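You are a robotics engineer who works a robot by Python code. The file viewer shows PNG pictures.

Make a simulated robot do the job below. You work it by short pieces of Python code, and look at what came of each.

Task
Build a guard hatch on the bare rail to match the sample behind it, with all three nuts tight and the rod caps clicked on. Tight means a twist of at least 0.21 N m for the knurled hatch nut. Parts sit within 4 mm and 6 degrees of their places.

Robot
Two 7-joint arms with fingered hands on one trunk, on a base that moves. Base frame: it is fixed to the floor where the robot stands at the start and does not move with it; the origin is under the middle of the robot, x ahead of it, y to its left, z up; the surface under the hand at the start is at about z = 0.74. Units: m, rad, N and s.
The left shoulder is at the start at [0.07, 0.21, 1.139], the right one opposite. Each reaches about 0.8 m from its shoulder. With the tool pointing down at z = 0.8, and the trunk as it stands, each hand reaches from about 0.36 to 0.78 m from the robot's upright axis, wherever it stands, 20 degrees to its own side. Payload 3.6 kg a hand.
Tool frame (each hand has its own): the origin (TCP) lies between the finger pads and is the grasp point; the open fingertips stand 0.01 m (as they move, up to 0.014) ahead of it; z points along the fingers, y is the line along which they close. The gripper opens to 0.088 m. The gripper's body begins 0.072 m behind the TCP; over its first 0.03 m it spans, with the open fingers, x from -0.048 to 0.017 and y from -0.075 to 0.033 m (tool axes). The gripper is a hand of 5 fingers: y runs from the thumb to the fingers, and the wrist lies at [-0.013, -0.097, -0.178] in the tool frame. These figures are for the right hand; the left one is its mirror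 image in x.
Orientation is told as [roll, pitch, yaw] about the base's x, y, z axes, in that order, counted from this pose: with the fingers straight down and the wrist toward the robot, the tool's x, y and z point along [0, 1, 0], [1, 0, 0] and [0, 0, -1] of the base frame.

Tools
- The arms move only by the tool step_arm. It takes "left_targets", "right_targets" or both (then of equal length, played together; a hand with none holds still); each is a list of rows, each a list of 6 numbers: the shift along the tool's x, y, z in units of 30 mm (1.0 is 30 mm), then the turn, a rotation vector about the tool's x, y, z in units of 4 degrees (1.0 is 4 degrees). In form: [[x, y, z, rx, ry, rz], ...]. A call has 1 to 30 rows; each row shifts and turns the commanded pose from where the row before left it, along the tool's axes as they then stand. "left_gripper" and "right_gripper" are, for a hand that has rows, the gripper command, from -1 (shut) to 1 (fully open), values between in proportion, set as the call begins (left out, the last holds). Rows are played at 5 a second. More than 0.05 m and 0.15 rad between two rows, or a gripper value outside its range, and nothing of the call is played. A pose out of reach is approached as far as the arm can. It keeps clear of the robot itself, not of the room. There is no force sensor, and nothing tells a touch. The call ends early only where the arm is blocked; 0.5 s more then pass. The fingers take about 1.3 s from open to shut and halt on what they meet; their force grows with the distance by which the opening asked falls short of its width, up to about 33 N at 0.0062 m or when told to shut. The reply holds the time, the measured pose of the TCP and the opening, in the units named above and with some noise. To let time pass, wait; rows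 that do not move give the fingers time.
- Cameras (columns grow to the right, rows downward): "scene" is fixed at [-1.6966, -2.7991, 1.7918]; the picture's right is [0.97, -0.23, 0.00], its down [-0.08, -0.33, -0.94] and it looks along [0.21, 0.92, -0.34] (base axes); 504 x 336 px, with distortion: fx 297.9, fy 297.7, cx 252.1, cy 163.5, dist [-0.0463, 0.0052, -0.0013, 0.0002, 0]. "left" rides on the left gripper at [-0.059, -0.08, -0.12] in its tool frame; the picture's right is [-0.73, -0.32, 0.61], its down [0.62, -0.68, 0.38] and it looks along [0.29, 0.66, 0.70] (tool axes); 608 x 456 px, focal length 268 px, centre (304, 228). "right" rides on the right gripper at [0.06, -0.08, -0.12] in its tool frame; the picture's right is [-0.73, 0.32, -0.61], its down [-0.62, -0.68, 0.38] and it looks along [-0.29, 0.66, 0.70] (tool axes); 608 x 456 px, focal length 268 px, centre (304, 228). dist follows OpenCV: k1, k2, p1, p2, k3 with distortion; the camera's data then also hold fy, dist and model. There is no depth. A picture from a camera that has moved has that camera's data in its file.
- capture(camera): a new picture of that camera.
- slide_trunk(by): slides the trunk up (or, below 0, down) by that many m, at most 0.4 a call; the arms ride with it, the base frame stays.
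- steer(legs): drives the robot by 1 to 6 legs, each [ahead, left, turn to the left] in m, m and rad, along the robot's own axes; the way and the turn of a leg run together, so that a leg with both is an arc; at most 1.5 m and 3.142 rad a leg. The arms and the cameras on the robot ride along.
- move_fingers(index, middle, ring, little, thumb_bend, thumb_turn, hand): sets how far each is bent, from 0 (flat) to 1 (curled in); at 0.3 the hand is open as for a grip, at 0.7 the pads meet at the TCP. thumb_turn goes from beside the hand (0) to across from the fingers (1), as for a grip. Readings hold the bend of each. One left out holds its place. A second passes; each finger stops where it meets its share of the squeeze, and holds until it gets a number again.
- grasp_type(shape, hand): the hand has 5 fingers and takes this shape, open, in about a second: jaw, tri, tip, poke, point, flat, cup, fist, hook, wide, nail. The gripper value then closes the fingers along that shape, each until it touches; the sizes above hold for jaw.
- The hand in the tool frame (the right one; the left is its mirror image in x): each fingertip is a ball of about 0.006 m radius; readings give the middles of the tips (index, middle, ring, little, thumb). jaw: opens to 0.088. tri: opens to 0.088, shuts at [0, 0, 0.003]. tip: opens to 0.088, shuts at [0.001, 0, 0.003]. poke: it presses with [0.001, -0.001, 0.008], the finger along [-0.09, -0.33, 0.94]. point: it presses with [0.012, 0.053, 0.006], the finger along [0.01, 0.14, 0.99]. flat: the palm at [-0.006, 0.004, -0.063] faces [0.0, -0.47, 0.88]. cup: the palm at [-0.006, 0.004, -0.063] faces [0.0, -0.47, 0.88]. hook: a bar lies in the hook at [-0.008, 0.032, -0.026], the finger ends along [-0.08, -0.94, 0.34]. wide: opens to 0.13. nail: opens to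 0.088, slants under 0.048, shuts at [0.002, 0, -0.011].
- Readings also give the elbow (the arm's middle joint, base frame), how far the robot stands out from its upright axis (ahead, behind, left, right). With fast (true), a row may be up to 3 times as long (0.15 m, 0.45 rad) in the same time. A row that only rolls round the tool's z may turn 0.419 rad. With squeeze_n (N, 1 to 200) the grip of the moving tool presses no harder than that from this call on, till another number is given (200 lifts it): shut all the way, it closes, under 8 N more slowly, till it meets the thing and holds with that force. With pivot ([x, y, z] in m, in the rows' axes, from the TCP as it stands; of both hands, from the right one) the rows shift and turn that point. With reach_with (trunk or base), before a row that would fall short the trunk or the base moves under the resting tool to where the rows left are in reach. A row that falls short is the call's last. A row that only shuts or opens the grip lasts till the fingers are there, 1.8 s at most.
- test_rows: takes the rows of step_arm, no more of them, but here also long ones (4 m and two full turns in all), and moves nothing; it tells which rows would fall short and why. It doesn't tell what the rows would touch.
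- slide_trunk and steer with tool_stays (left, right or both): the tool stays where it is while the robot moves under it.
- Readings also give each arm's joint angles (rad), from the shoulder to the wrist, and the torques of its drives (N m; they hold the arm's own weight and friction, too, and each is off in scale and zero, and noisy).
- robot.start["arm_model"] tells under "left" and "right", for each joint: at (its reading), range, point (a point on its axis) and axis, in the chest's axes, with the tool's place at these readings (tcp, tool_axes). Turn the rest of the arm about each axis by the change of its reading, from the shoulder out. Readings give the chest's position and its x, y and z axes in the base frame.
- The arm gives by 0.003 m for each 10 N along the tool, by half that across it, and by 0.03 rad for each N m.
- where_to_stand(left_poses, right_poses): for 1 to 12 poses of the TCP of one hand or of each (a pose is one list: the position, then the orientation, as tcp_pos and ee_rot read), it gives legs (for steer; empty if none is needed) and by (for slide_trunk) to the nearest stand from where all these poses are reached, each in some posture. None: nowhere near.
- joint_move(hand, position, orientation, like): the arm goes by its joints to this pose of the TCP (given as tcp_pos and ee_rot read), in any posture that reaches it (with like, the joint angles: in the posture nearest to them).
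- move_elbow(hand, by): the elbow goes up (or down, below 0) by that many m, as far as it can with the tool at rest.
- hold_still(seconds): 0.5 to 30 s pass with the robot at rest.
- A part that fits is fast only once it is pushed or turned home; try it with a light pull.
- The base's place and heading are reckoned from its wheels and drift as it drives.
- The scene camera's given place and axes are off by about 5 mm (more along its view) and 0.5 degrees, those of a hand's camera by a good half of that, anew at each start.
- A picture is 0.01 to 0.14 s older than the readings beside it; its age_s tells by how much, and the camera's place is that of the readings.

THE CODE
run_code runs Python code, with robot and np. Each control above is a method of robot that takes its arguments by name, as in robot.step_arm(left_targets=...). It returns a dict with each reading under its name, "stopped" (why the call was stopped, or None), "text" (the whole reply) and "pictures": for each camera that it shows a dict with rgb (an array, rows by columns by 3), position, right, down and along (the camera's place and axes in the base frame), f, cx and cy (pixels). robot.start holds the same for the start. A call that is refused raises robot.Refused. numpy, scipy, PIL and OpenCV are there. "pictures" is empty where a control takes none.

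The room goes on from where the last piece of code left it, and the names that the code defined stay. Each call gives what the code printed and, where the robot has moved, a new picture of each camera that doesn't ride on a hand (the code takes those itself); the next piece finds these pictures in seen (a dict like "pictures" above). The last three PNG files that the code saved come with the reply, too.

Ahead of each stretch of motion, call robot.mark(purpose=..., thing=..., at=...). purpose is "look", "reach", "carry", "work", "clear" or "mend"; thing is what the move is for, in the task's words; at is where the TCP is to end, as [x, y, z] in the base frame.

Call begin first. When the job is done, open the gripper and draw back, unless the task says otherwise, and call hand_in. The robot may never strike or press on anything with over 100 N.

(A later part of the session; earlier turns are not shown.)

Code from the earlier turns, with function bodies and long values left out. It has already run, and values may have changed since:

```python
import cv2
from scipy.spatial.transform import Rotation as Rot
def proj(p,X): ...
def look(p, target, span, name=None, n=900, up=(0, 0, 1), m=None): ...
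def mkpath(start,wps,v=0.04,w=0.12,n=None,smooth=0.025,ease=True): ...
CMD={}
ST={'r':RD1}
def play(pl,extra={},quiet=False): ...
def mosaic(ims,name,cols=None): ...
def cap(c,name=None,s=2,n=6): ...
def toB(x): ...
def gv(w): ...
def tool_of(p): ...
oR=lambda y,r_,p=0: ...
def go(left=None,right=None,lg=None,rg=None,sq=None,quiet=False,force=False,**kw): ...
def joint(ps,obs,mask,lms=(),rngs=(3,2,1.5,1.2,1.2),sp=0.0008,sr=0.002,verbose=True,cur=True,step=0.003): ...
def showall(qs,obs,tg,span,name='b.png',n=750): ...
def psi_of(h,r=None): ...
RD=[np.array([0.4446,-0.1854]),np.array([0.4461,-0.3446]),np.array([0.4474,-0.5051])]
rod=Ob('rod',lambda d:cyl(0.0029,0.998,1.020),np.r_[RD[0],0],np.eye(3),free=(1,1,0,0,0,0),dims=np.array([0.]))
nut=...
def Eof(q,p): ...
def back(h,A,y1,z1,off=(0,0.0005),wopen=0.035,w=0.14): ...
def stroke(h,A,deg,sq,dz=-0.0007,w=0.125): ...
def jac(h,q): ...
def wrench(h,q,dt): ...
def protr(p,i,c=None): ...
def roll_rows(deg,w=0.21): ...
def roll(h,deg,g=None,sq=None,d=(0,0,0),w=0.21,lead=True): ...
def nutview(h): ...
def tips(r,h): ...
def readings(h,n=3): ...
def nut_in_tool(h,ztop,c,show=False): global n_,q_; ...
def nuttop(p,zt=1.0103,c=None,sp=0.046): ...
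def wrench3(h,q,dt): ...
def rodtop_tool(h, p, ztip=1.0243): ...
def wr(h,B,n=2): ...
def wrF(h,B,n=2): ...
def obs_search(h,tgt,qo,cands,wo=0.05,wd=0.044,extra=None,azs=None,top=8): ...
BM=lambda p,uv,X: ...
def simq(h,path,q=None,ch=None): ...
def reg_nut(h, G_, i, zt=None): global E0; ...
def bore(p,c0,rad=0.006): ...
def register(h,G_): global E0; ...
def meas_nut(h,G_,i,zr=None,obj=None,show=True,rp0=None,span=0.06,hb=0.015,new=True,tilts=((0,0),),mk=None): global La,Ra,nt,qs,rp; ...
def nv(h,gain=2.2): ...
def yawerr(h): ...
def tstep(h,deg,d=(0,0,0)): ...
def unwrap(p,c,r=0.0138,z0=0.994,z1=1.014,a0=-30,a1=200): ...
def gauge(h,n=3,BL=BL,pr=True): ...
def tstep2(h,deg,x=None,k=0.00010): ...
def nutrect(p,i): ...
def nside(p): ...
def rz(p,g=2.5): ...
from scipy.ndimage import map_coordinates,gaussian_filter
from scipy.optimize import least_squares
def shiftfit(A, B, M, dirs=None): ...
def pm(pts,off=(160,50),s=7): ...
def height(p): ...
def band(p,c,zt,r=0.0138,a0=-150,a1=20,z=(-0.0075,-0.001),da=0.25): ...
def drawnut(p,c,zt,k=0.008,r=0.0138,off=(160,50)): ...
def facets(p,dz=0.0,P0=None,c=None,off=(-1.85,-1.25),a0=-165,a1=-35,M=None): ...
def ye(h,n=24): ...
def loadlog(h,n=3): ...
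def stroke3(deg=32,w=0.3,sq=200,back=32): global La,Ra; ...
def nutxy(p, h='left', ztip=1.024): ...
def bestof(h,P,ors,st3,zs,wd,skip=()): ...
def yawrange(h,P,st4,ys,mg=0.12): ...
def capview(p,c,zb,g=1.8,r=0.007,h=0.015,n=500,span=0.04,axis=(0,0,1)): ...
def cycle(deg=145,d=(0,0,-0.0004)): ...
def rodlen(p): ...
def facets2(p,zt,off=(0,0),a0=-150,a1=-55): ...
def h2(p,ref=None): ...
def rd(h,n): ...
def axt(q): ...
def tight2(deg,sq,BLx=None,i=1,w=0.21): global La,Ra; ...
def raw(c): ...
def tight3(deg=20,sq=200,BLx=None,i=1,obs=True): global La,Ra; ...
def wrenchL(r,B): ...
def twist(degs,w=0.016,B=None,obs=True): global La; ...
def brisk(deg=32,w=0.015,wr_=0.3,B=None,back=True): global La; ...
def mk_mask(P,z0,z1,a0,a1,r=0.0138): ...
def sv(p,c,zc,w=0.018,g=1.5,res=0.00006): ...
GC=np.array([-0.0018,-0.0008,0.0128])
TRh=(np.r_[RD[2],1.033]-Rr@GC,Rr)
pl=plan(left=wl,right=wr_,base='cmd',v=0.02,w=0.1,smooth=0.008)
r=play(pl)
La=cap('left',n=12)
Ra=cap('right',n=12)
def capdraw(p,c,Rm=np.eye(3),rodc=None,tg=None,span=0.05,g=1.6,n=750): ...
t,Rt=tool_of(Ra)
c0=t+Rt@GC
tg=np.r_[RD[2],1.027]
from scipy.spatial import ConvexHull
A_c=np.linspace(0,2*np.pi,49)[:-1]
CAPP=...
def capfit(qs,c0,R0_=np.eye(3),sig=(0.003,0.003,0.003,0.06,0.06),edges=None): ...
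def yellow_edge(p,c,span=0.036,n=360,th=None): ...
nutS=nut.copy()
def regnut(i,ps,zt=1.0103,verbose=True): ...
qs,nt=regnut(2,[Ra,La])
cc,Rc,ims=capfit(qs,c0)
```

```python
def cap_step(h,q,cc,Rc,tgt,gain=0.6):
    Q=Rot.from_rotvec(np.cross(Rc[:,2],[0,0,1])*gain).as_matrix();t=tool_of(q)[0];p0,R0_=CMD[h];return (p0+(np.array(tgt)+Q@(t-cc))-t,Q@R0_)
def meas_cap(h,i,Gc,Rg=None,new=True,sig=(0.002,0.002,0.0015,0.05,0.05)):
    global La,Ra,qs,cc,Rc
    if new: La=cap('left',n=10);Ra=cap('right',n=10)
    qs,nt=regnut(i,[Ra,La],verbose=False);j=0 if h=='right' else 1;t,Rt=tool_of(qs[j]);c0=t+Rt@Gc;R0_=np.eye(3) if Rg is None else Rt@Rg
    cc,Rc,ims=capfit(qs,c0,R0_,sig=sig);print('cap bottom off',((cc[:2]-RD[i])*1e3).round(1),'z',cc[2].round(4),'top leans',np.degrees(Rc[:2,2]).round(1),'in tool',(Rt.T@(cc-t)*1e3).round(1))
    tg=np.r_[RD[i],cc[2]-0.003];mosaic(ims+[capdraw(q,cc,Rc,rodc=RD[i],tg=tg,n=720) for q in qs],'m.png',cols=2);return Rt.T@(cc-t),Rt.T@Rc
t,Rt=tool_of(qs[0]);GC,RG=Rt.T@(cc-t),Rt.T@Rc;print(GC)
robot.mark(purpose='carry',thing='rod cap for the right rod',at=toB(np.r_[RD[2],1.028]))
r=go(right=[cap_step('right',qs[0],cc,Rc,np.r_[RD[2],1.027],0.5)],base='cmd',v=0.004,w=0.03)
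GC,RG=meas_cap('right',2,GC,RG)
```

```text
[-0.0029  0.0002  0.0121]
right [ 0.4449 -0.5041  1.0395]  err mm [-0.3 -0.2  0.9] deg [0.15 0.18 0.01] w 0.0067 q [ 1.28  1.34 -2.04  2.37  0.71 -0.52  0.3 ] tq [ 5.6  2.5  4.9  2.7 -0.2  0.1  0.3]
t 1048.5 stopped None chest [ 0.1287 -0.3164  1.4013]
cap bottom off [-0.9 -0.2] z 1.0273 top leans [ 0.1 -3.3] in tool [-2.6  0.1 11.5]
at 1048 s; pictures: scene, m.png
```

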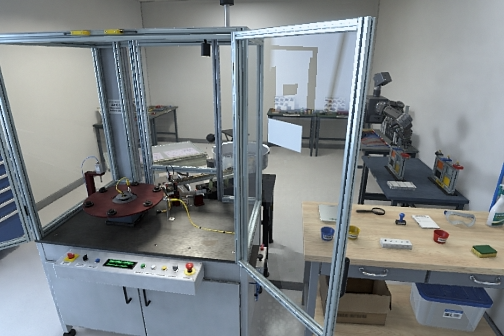

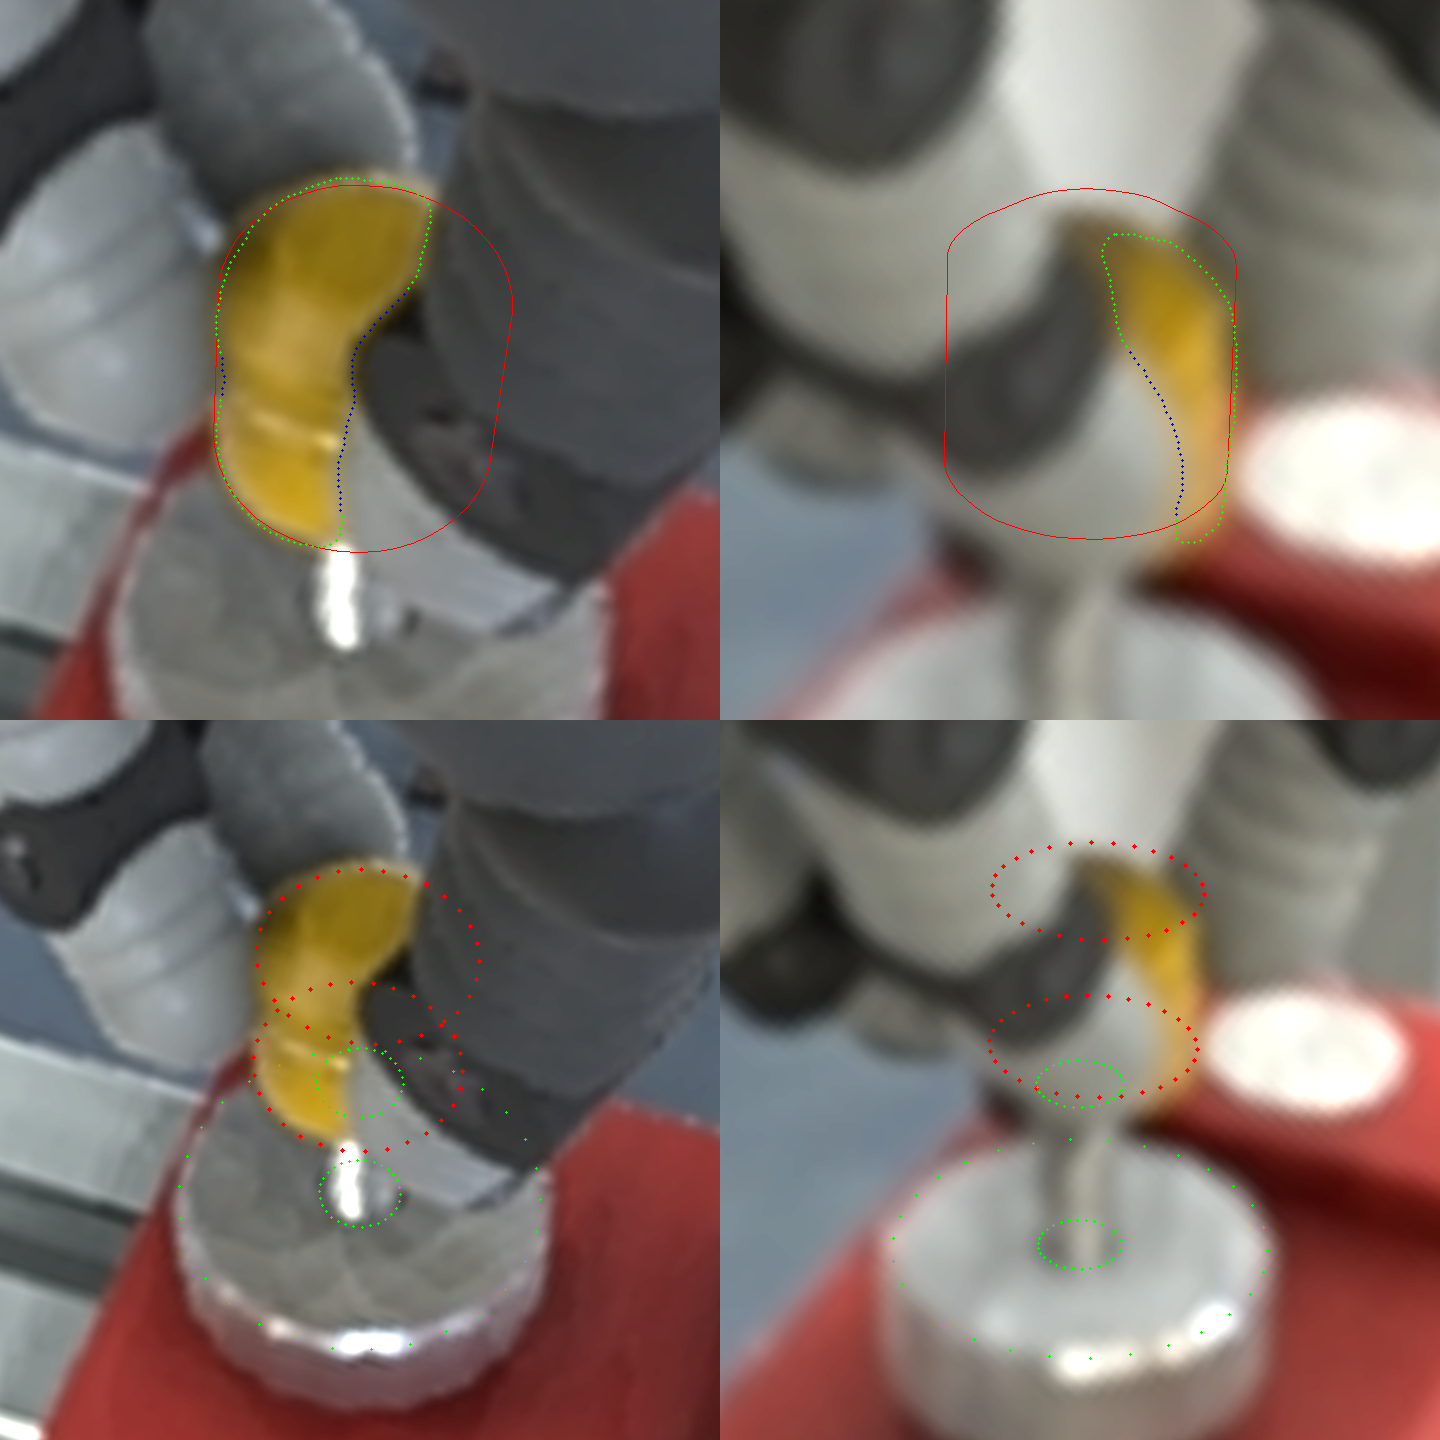

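```python
p0,R0_=CMD['right'];Bc=np.array(ST['r']['right_joint torques'])
r=go(right=[(p0+[0.0005,0.0002,-0.001],R0_),(p0+[0.0005,0.0002,-0.006],R0_)],base='cmd',v=0.002,smooth=0);print(tips(r,'right'))
GC,RG=meas_cap('right',2,GC,RG)
```

```text
right [ 0.4442 -0.5038  1.0326]  err mm [-1.4 -0.1  0.1] deg [ 0.16  0.32 -0.08] w 0.0067 q [ 1.26  1.33 -2.03  2.35  0.68 -0.5   0.32] tq [ 5.5  2.4  4.7  2.3 -0.2  0.2  0.3]
t 1049.8 stopped None chest [ 0.1287 -0.3164  1.4013]
fingers x 0.2 thumb x -0.2  y 7.2 9.8 -11.5
cap bottom off [-1.5  0.2] z 1.0219 top leans [ 1.5 -2.9] in tool [-2.3 -0.4 10.9]
at 1050 s; pictures: scene, m.png
```

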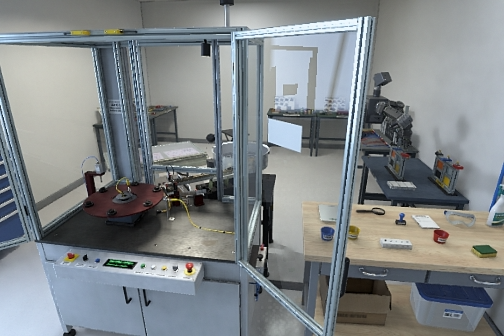

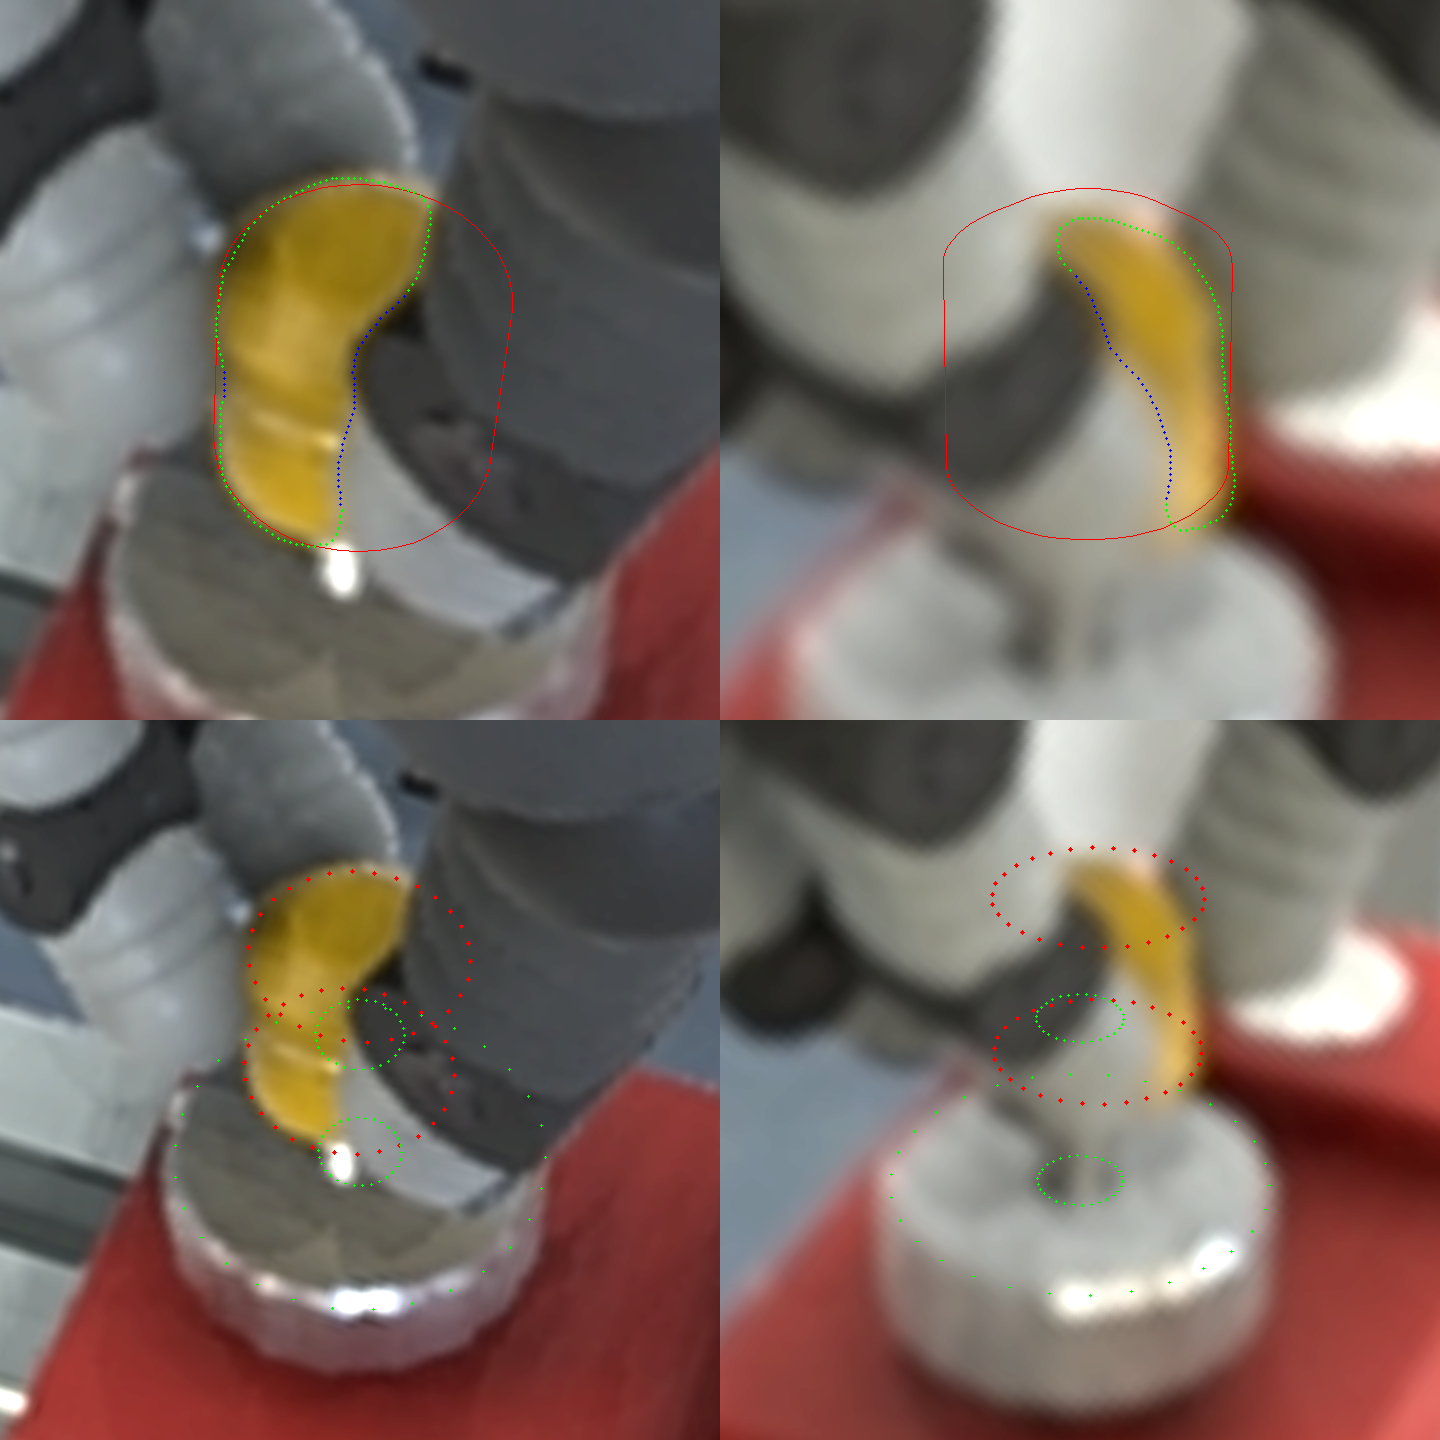

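```python
robot.mark(purpose='work',thing='rod cap on the right rod',at=toB(np.r_[RD[2],1.027]))
p0,R0_=CMD['right'];Rprev=Ra
r=go(right=[(p0+[0.0009,0,-0.001],R0_),(p0+[0.0009,0,-0.005],R0_)],base='cmd',v=0.002,smooth=0);print(tips(r,'right'))
GC,RG=meas_cap('right',2,GC,RG)
```

```text
right [ 0.4456 -0.5032  1.029 ]  err mm [-1.   0.5  1.5] deg [ 0.22  0.16 -0.02] w 0.0066 q [ 1.24  1.32 -2.03  2.34  0.67 -0.5   0.33] tq [ 5.3  3.2  4.2  2.2 -0.1  0.3  0.2]
t 1051.0 stopped None chest [ 0.1286 -0.3166  1.4014]
fingers x 0.2 thumb x -0.4  y 7.2 9.8 -12.0
cap bottom off [-0.4  0.1] z 1.0179 top leans [ 1.9 -2.5] in tool [-2.3 -0.4 10.8]
at 1051 s; pictures: scene, m.png
```

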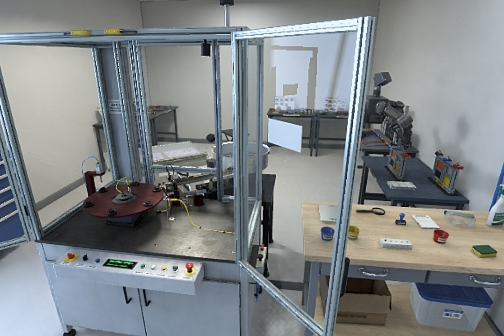

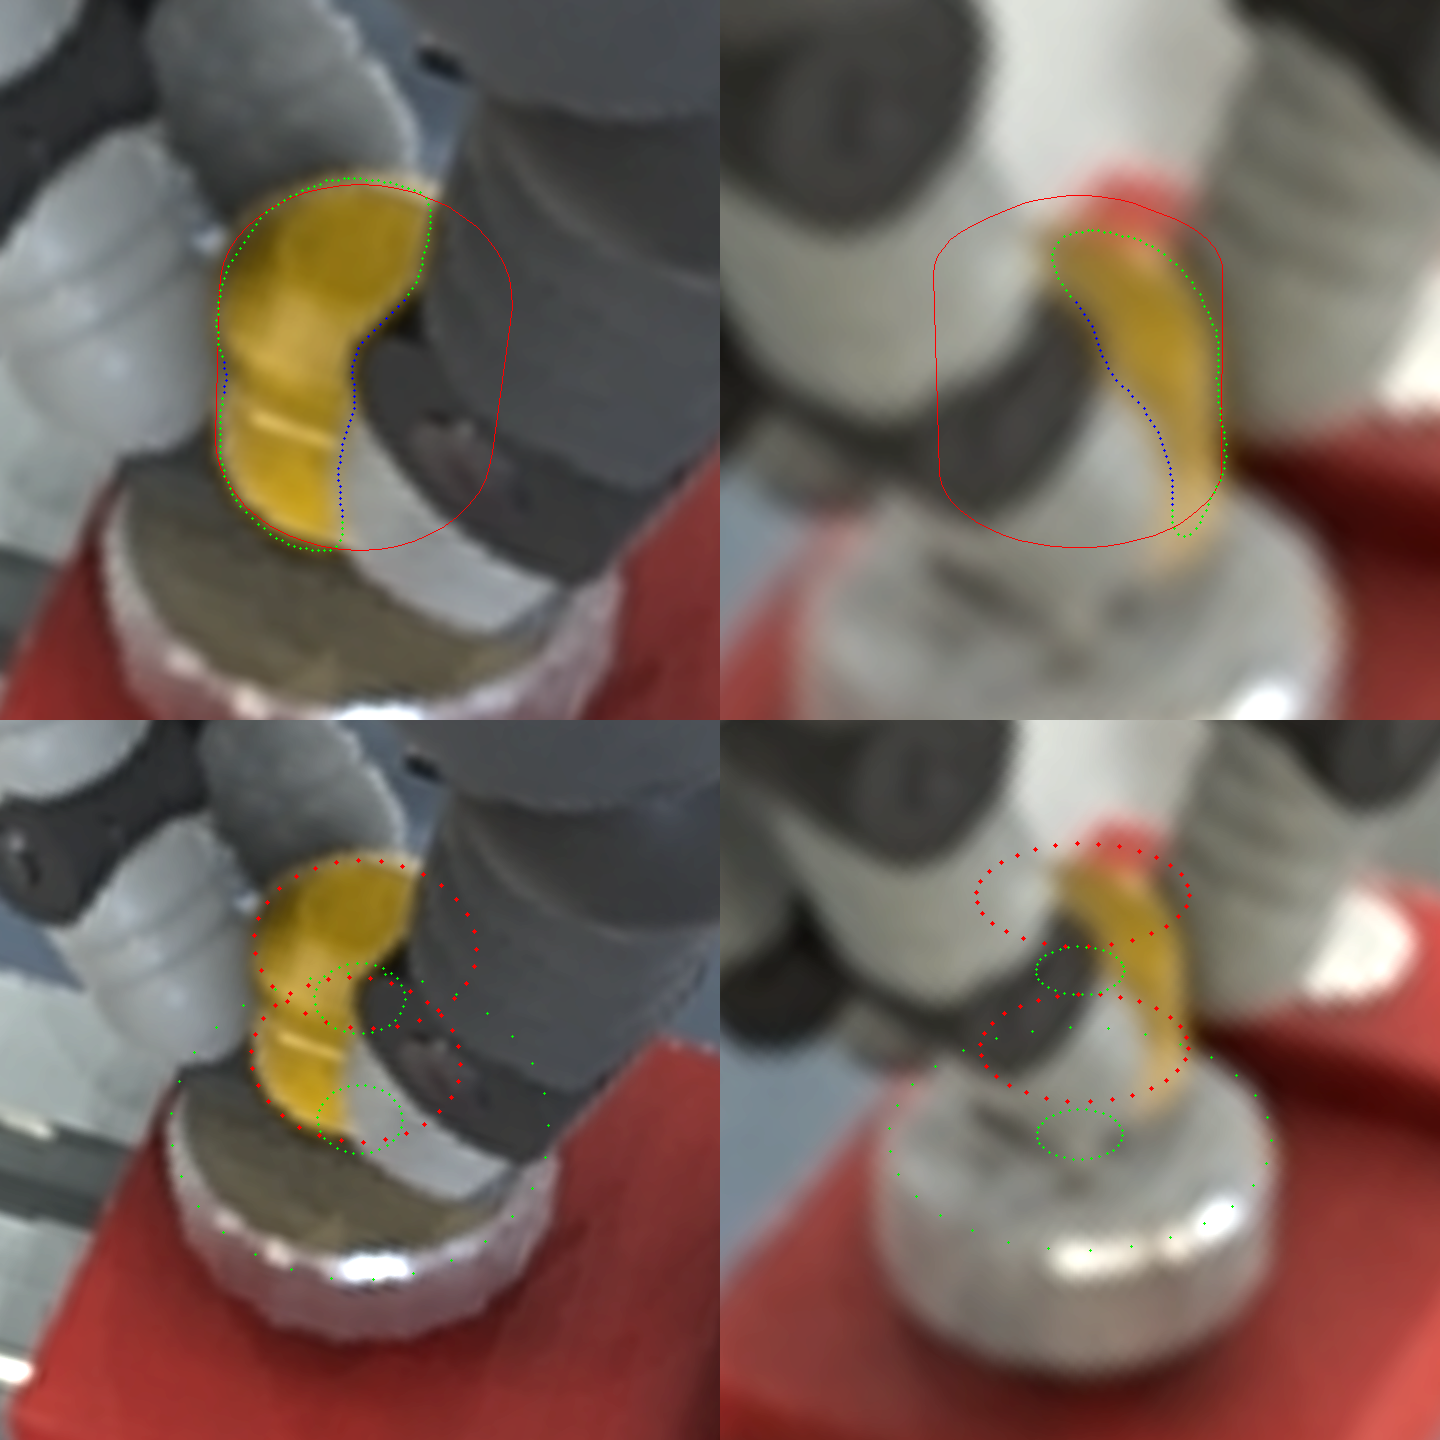

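```python
p0,R0_=CMD['right'];L0=La;R0p=Ra
pth=[(p0,R0_),(p0,R0_)]+[(p0+[0,0,-z],R0_) for z in(0.0015,0.003,0.0045,0.006)]
r=play({'right':pth},{'right_gripper':-1,'squeeze_n':18});print(tips(r,'right'),r['right_fingertips'])
GC2,RG2=meas_cap('right',2,GC,RG)
```

```text
right [ 0.4447 -0.5033  1.0233]  err mm [-1.9  0.4  1.7] deg [ 0.19  0.19 -0.08] w 0.0056 q [ 1.23  1.31 -2.03  2.33  0.65 -0.49  0.34] tq [ 5.1  2.8  3.8  0.9 -0.2  0.1  0.2]
t 1052.3 stopped None chest [ 0.1274 -0.316   1.4002]
fingers x -0.3 thumb x 0.9  y 3.6 8.9 -8.7 [[0.0068, 0.0036, 0.0026], [-0.0074, 0.0089, 0.0031], [-0.0208, -0.0042, -0.0551], [-0.0309, -0.0049, -0.0586], [0.0009, -0.0087, 0.0022]]
cap bottom off [ 0.6 -0.2] z 1.0161 top leans [ 1.3 -2.7] in tool [-4.  -0.1  7.1]
at 1052 s; pictures: scene, m.png
```

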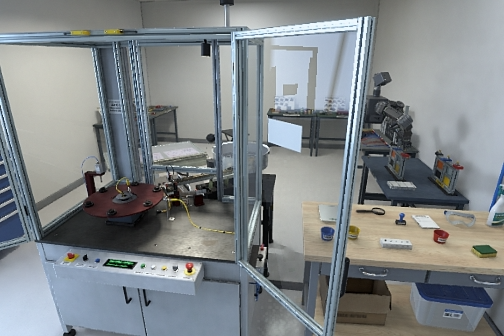

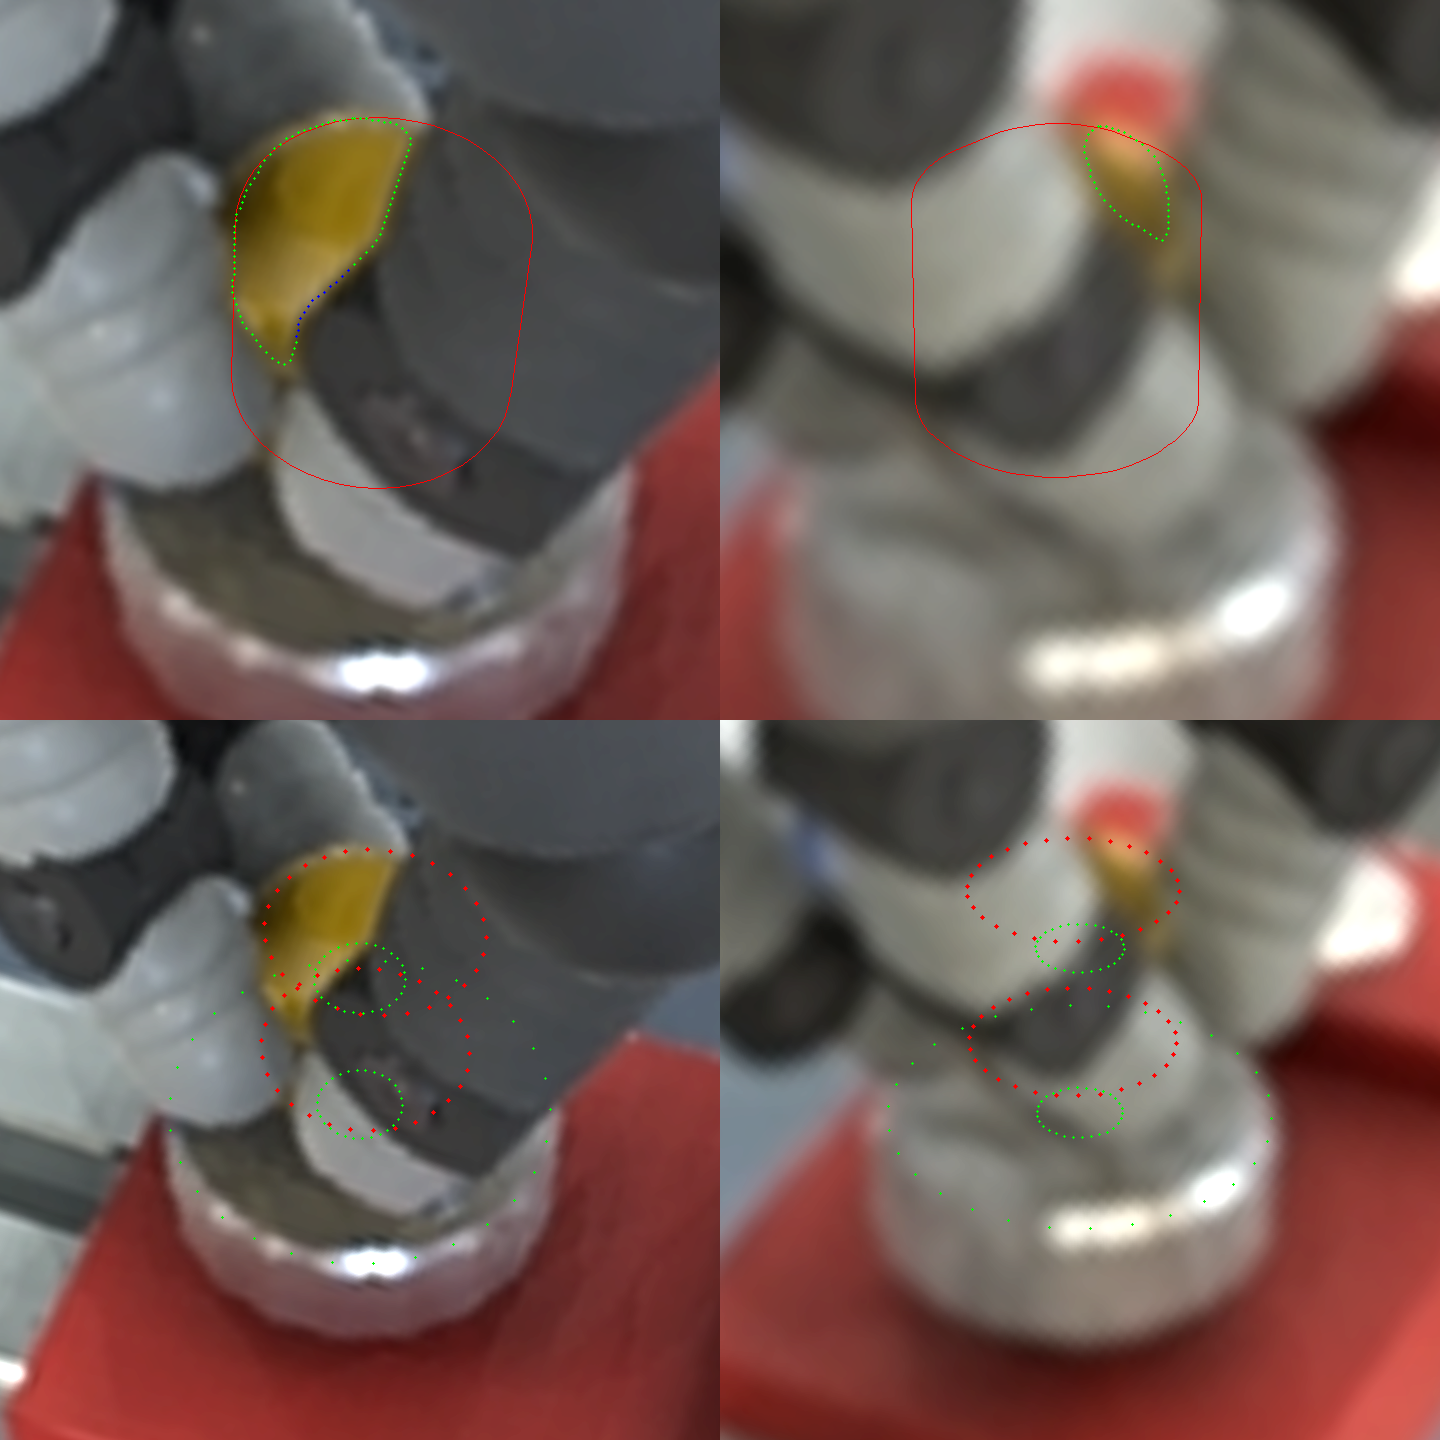

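```python
p0,R0_=CMD['right']
pth=[(p0,R0_)]+[(p0+[0,0,z],R0_) for z in(0.0015,0.0035,0.0055,0.007)]
r=play({'right':pth},{'squeeze_n':7});print(tips(r,'right'))
GC3,RG3=meas_cap('right',2,np.array([-0.003,-0.0003,0.0105]),RG,sig=(0.002,0.002,0.004,0.05,0.05))
```

```text
right [ 0.4454 -0.5034  1.0276]  err mm [-1.2  0.3 -1. ] deg [ 0.14  0.18 -0.11] w 0.0068 q [ 1.24  1.31 -2.03  2.34  0.66 -0.5   0.33] tq [ 7.5  2.2  6.   2.6 -0.3  0.5  0.2]
t 1053.4 stopped None chest [ 0.1287 -0.3151  1.4005]
fingers x -0.7 thumb x 0.2  y 4.8 10.7 -10.4
cap bottom off [0.9 1. ] z 1.0182 top leans [ 3.3 -6.4] in tool [-3.4  1.2  8.8]
at 1053 s; pictures: scene, m.png
```

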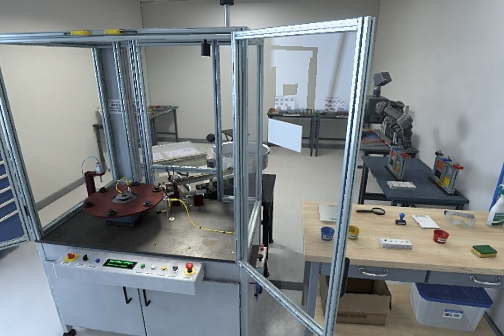

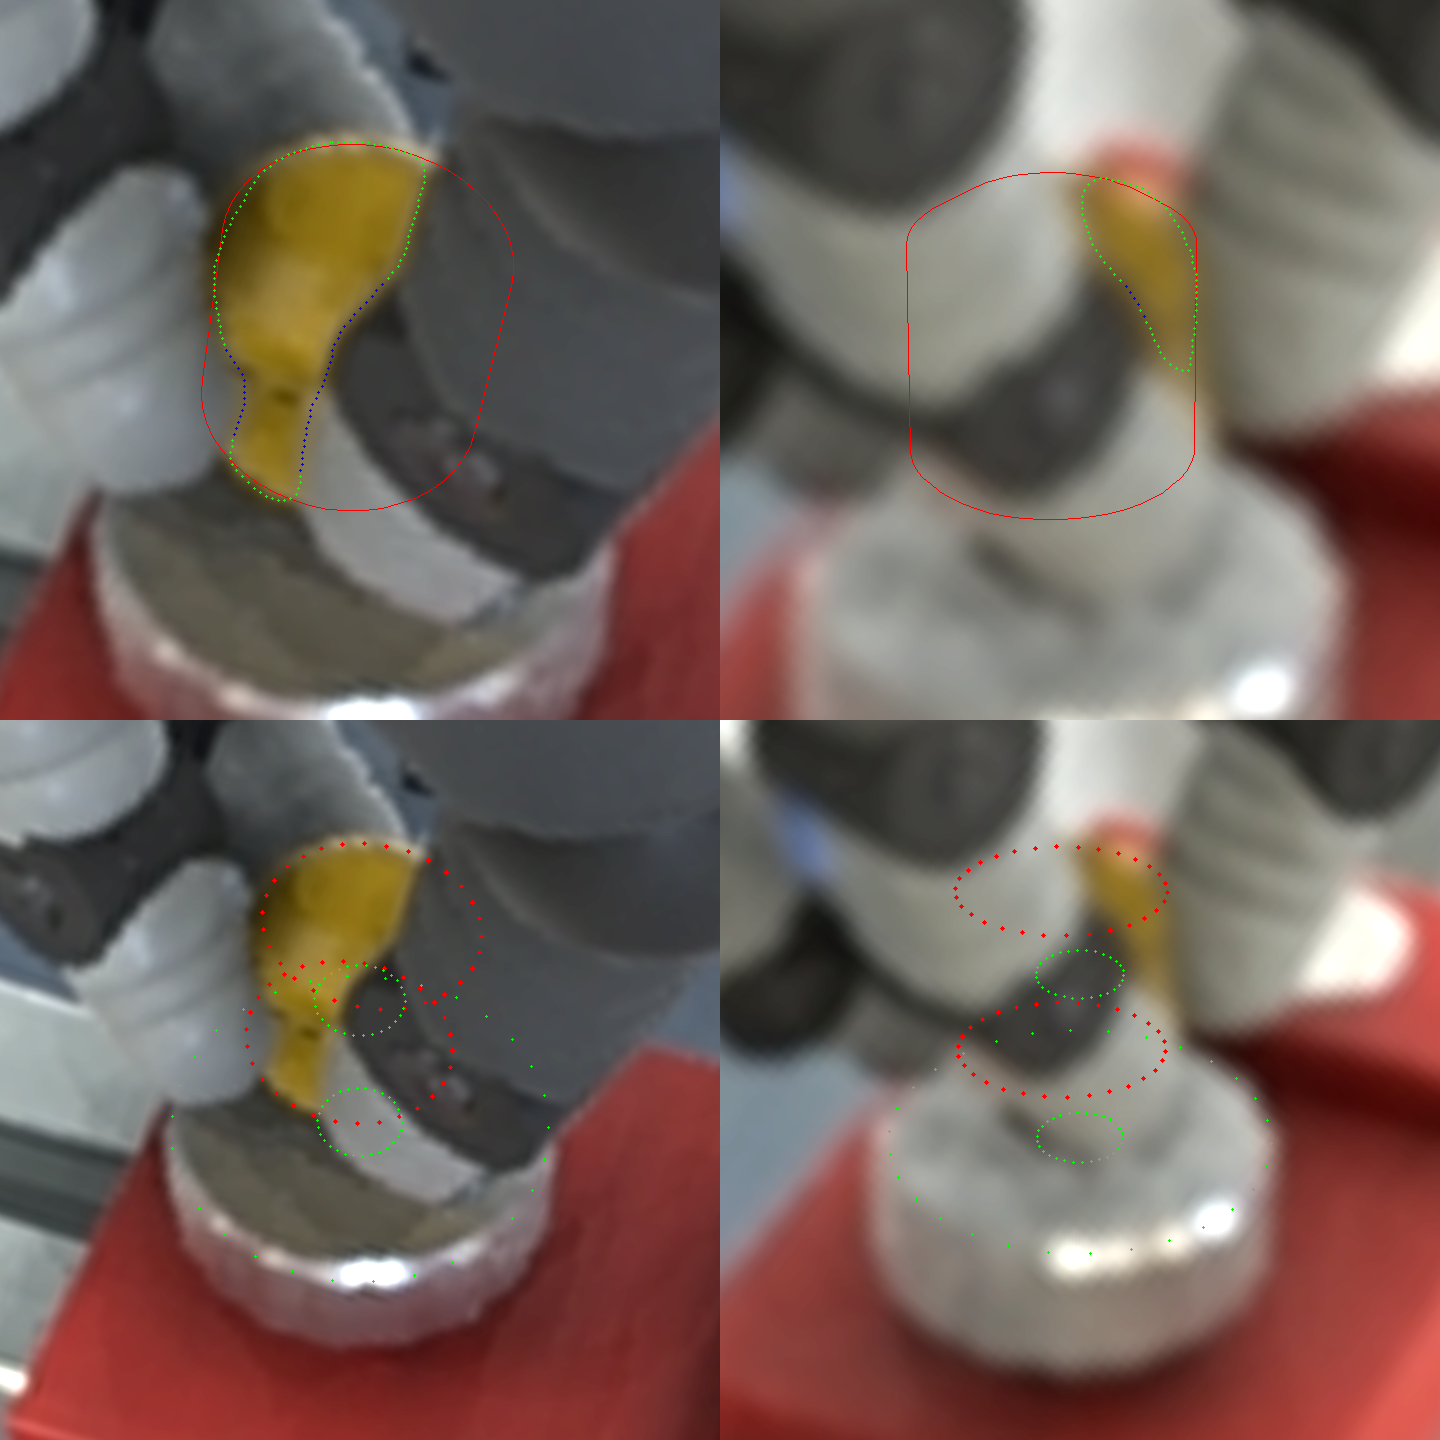

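```python
robot.mark(purpose='work',thing='rod cap on the right rod',at=toB(np.r_[RD[2],1.034]))
p0,R0_=CMD['right'];Rr=oR(60,0,0)
# shut fingertips cradle the dome at tool (0,+0.001)
pt=np.r_[np.array([0.4474,-0.5051])+[0.001,-0.0004],1.045]-Rr@np.array([0,0.001,0])
pth=[(p0,R0_),(p0,R0_)]+mkpath((p0,R0_),[(np.r_[p0[:2]*0.5+pt[:2]*0.5,1.037],Rr),(pt,Rr)],v=0.008,smooth=0.002)[1:]
r=play({'right':pth},{'right_gripper':gv(0.024)});print(tips(r,'right'))
La=cap('left',n=12);Ra=cap('right',n=12)
def cap_on(i,ps=None,z0=1.016,show=True):
    global qs
    qs,nt=regnut(i,ps or [Ra,La],verbose=False);c,Rm,ims=capfit(qs,np.r_[RD[i],z0],np.eye(3),sig=(0.0003,0.0003,0.005,0.02,0.02));print('cap on rod',i+1,'off',((c[:2]-RD[i])*1e3).round(1),'bottom z',c[2].round(4),'leans',np.degrees(Rm[:2,2]).round(1))
    if show: mosaic(ims+[sv(q,RD[i],1.018,g=1.4,res=0.00005) for q in qs],'m.png',cols=len(qs))
    return c
cap_on(2);CAP0=(Ra,La)
```

```text
right [ 0.4464 -0.5049  1.0452]  err mm [-1.5  1.5  0.2] deg [0.01 0.3  0.02] w 0.0248 q [ 1.32  1.35 -2.05  2.35  0.85 -0.49  0.2 ] tq [ 6.4  2.8  4.9  2.4 -0.1  0.2  0.2]
t 1055.7 stopped None chest [ 0.1292 -0.3148  1.4005]
fingers x -0.5 thumb x 0.0  y 18.3 17.4 -18.6
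cap on rod 3 off [-1.   0.6] bottom z 1.0173 leans [3.  1.2]
at 1056 s; pictures: scene, m.png
```

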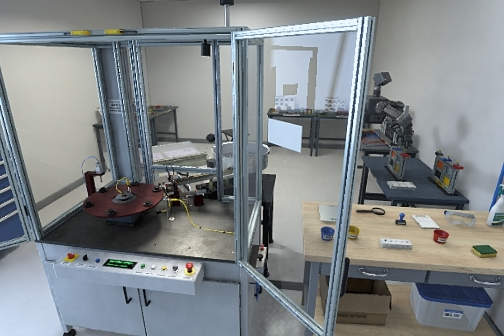

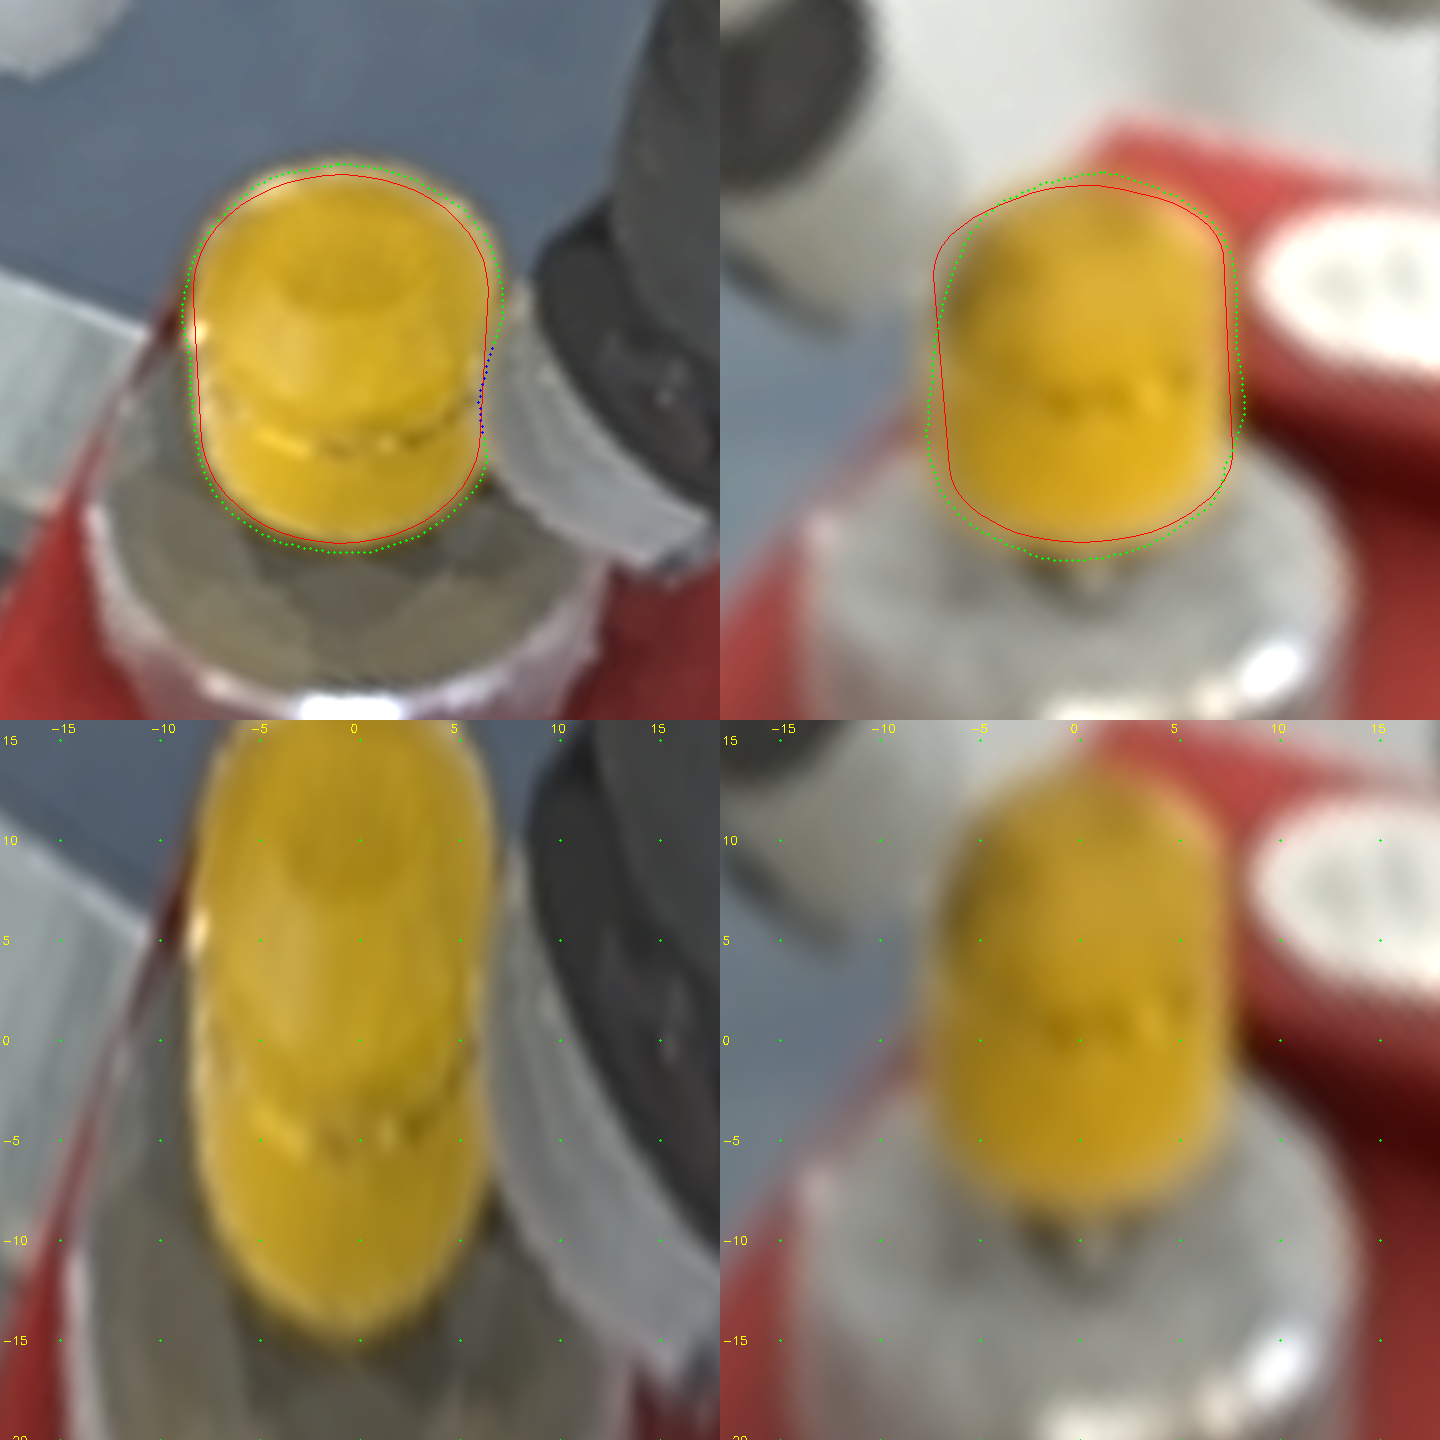

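```python
p0,R0_=CMD['right']
pth=[(p0,R0_),(p0+[0.0007,0,0],R0_)]
r=play({'right':pth},{'right_gripper':-1,'squeeze_n':25});print(r['right_fingertips']);Bc=np.array(r['right_joint torques'])
p0,R0_=CMD['right']
r=play({'right':[(p0+[0,0,-z],R0_) for z in(0,0.004,0.007,0.0095,0.012)]});print(r['right_fingertips'])
def force(h,r,B):
    J=jac(h,r[h+'_joint angles'])[:3];sg=np.array([.5,.5,.4,.4,.15,.15,.1]);return np.linalg.lstsq(J.T/sg[:,None],(np.array(r[h+'_joint torques'])-B)/sg,rcond=None)[0].round(1)
print('force',force('right',r,Bc))
La=cap('left',n=6);Ra=cap('right',n=6);qs,nt=regnut(2,[Ra,La],verbose=False);mosaic([sv(q,RD[2],1.024,w=0.024,g=1.4,res=0.00007) for q in qs]+[sv(regnut(2,list(CAP0),verbose=False)[0][1],RD[2],1.024,w=0.024,g=1.4,res=0.00007)],'m.png',cols=2)
```

```text
right [ 0.4465 -0.5049  1.0452]  err mm [-2.1  1.4  0.2] deg [-0.    0.32  0.02] w 0.0 q [ 1.32  1.35 -2.05  2.35  0.85 -0.49  0.2 ] tq [ 5.9  2.4  4.5  2.3 -0.1  0.3  0.3]
t 1057.5 stopped None chest [ 0.1301 -0.3154  1.3998]
[[0.0077, 0.0019, 0.0033], [-0.007, -0.0004, 0.0014], [-0.0211, -0.0057, -0.0492], [-0.0304, -0.0064, -0.0536], [-0.0002, -0.0002, 0.0015]]
right [ 0.4453 -0.5018  1.038 ]  err mm [-3.3  4.5  5. ] deg [ 0.05  0.45 -0.02] w 0.0 q [ 1.29  1.33 -2.04  2.33  0.81 -0.47  0.22] tq [ 4.7  3.9  3.6 -0.6 -0.6 -0.8  0. ]
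t 1059.0 stopped None chest [ 0.1293 -0.3145  1.4003]
[[0.0074, 0.0004, 0.0013], [-0.0075, -0.0073, -0.0016], [-0.0211, -0.0038, -0.0559], [-0.0309, -0.0044, -0.0588], [0.0004, 0.0078, -0.0036]]
force [ 2.5 -3.2 -6.8]
at 1059 s; pictures: scene, m.png
```

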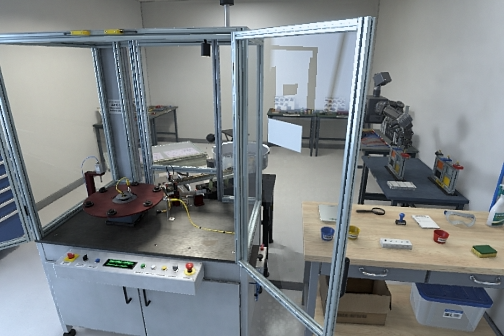

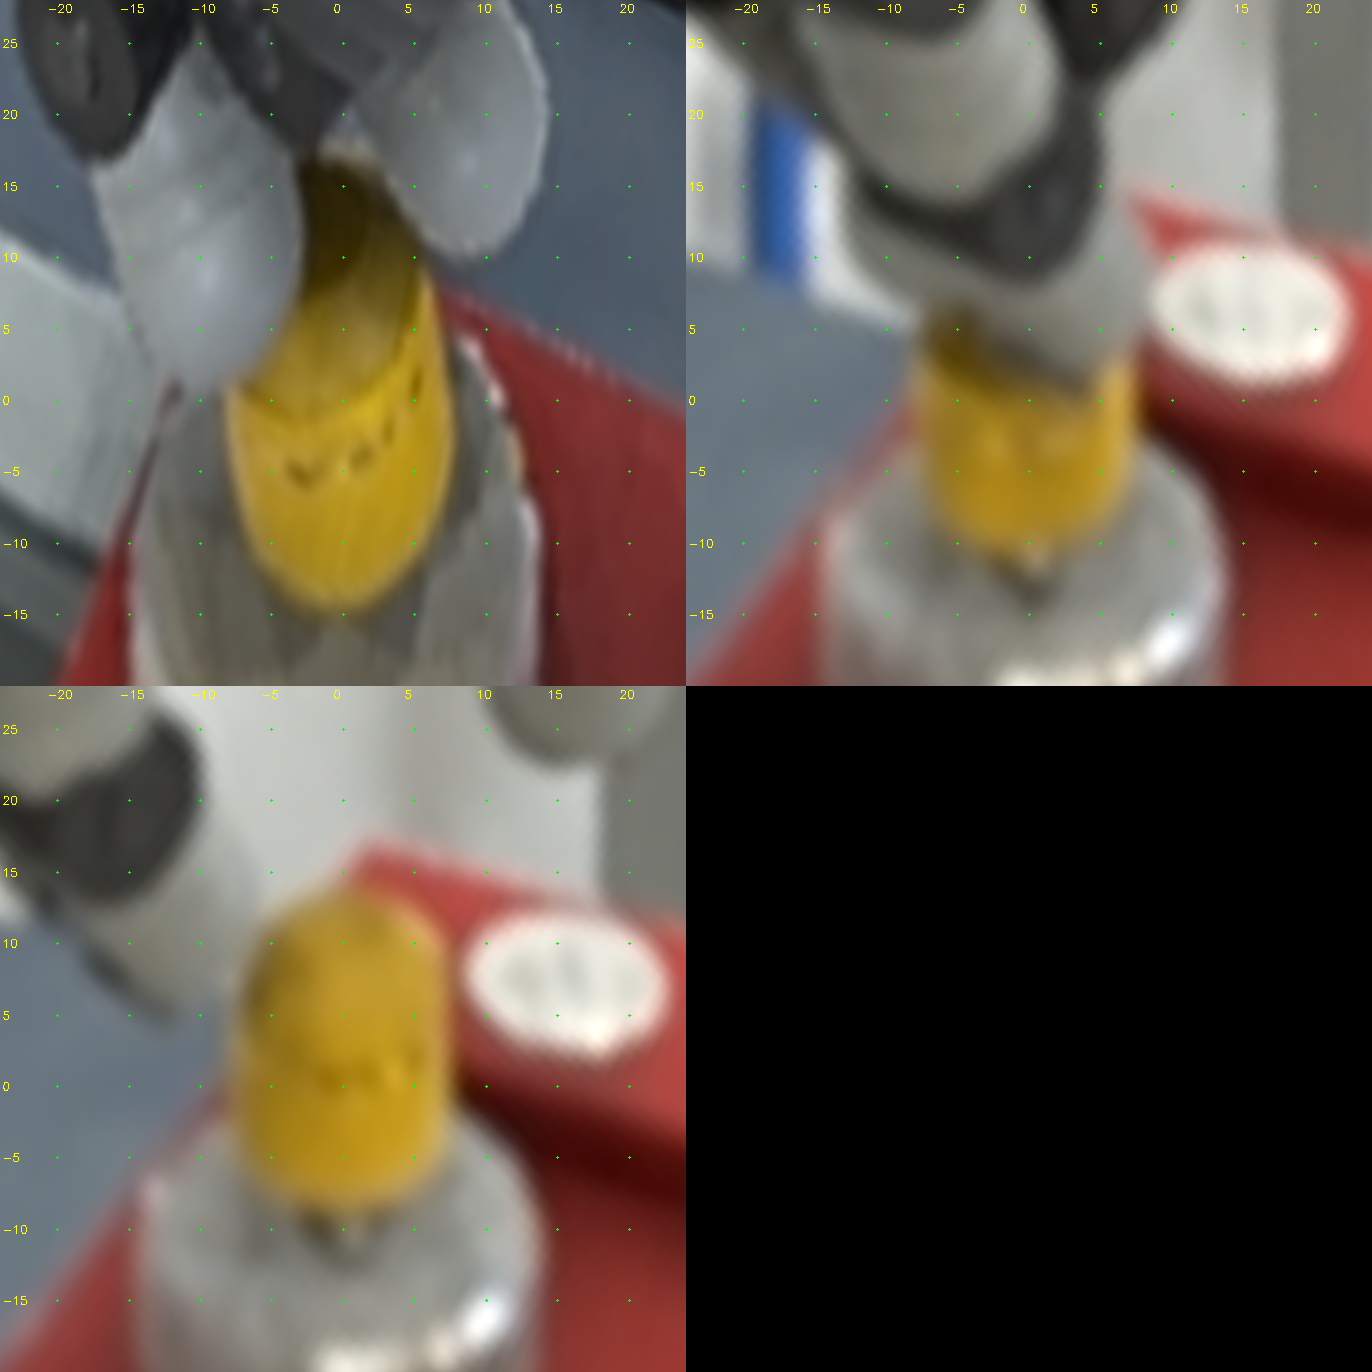

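```python
p0,R0_=CMD['right'];Lp=La
r=play({'right':[(p0+[0.0003*z/0.002,-0.0003*z/0.002,-z],R0_) for z in(0,0.002,0.004,0.006)]});print(r['right_fingertips']);print('force',force('right',r,Bc))
La=cap('left',n=6);Ra=cap('right',n=6);qs,nt=regnut(2,[Ra,La],verbose=False);mosaic([sv(q,RD[2],1.024,w=0.024,g=1.4,res=0.00007) for q in qs],'m.png',cols=2)
```

```text
right [ 0.4465 -0.5022  1.0317]  err mm [-3.   5.   4.7] deg [ 0.18  0.36 -0.06] w 0.0 q [ 1.27  1.32 -2.04  2.31  0.8  -0.46  0.23] tq [ 4.3  4.3  3.  -2.3 -0.8 -1.8 -0.1]
t 1060.0 stopped None chest [ 0.1272 -0.3133  1.4007]
[[0.0066, 0.0002, 0.0008], [-0.0079, -0.0068, -0.0028], [-0.0208, -0.0036, -0.0547], [-0.0309, -0.0044, -0.0588], [0.0004, 0.0078, -0.0036]]
force [  3.2  -6.2 -10.3]
at 1060 s; pictures: scene, m.png
```

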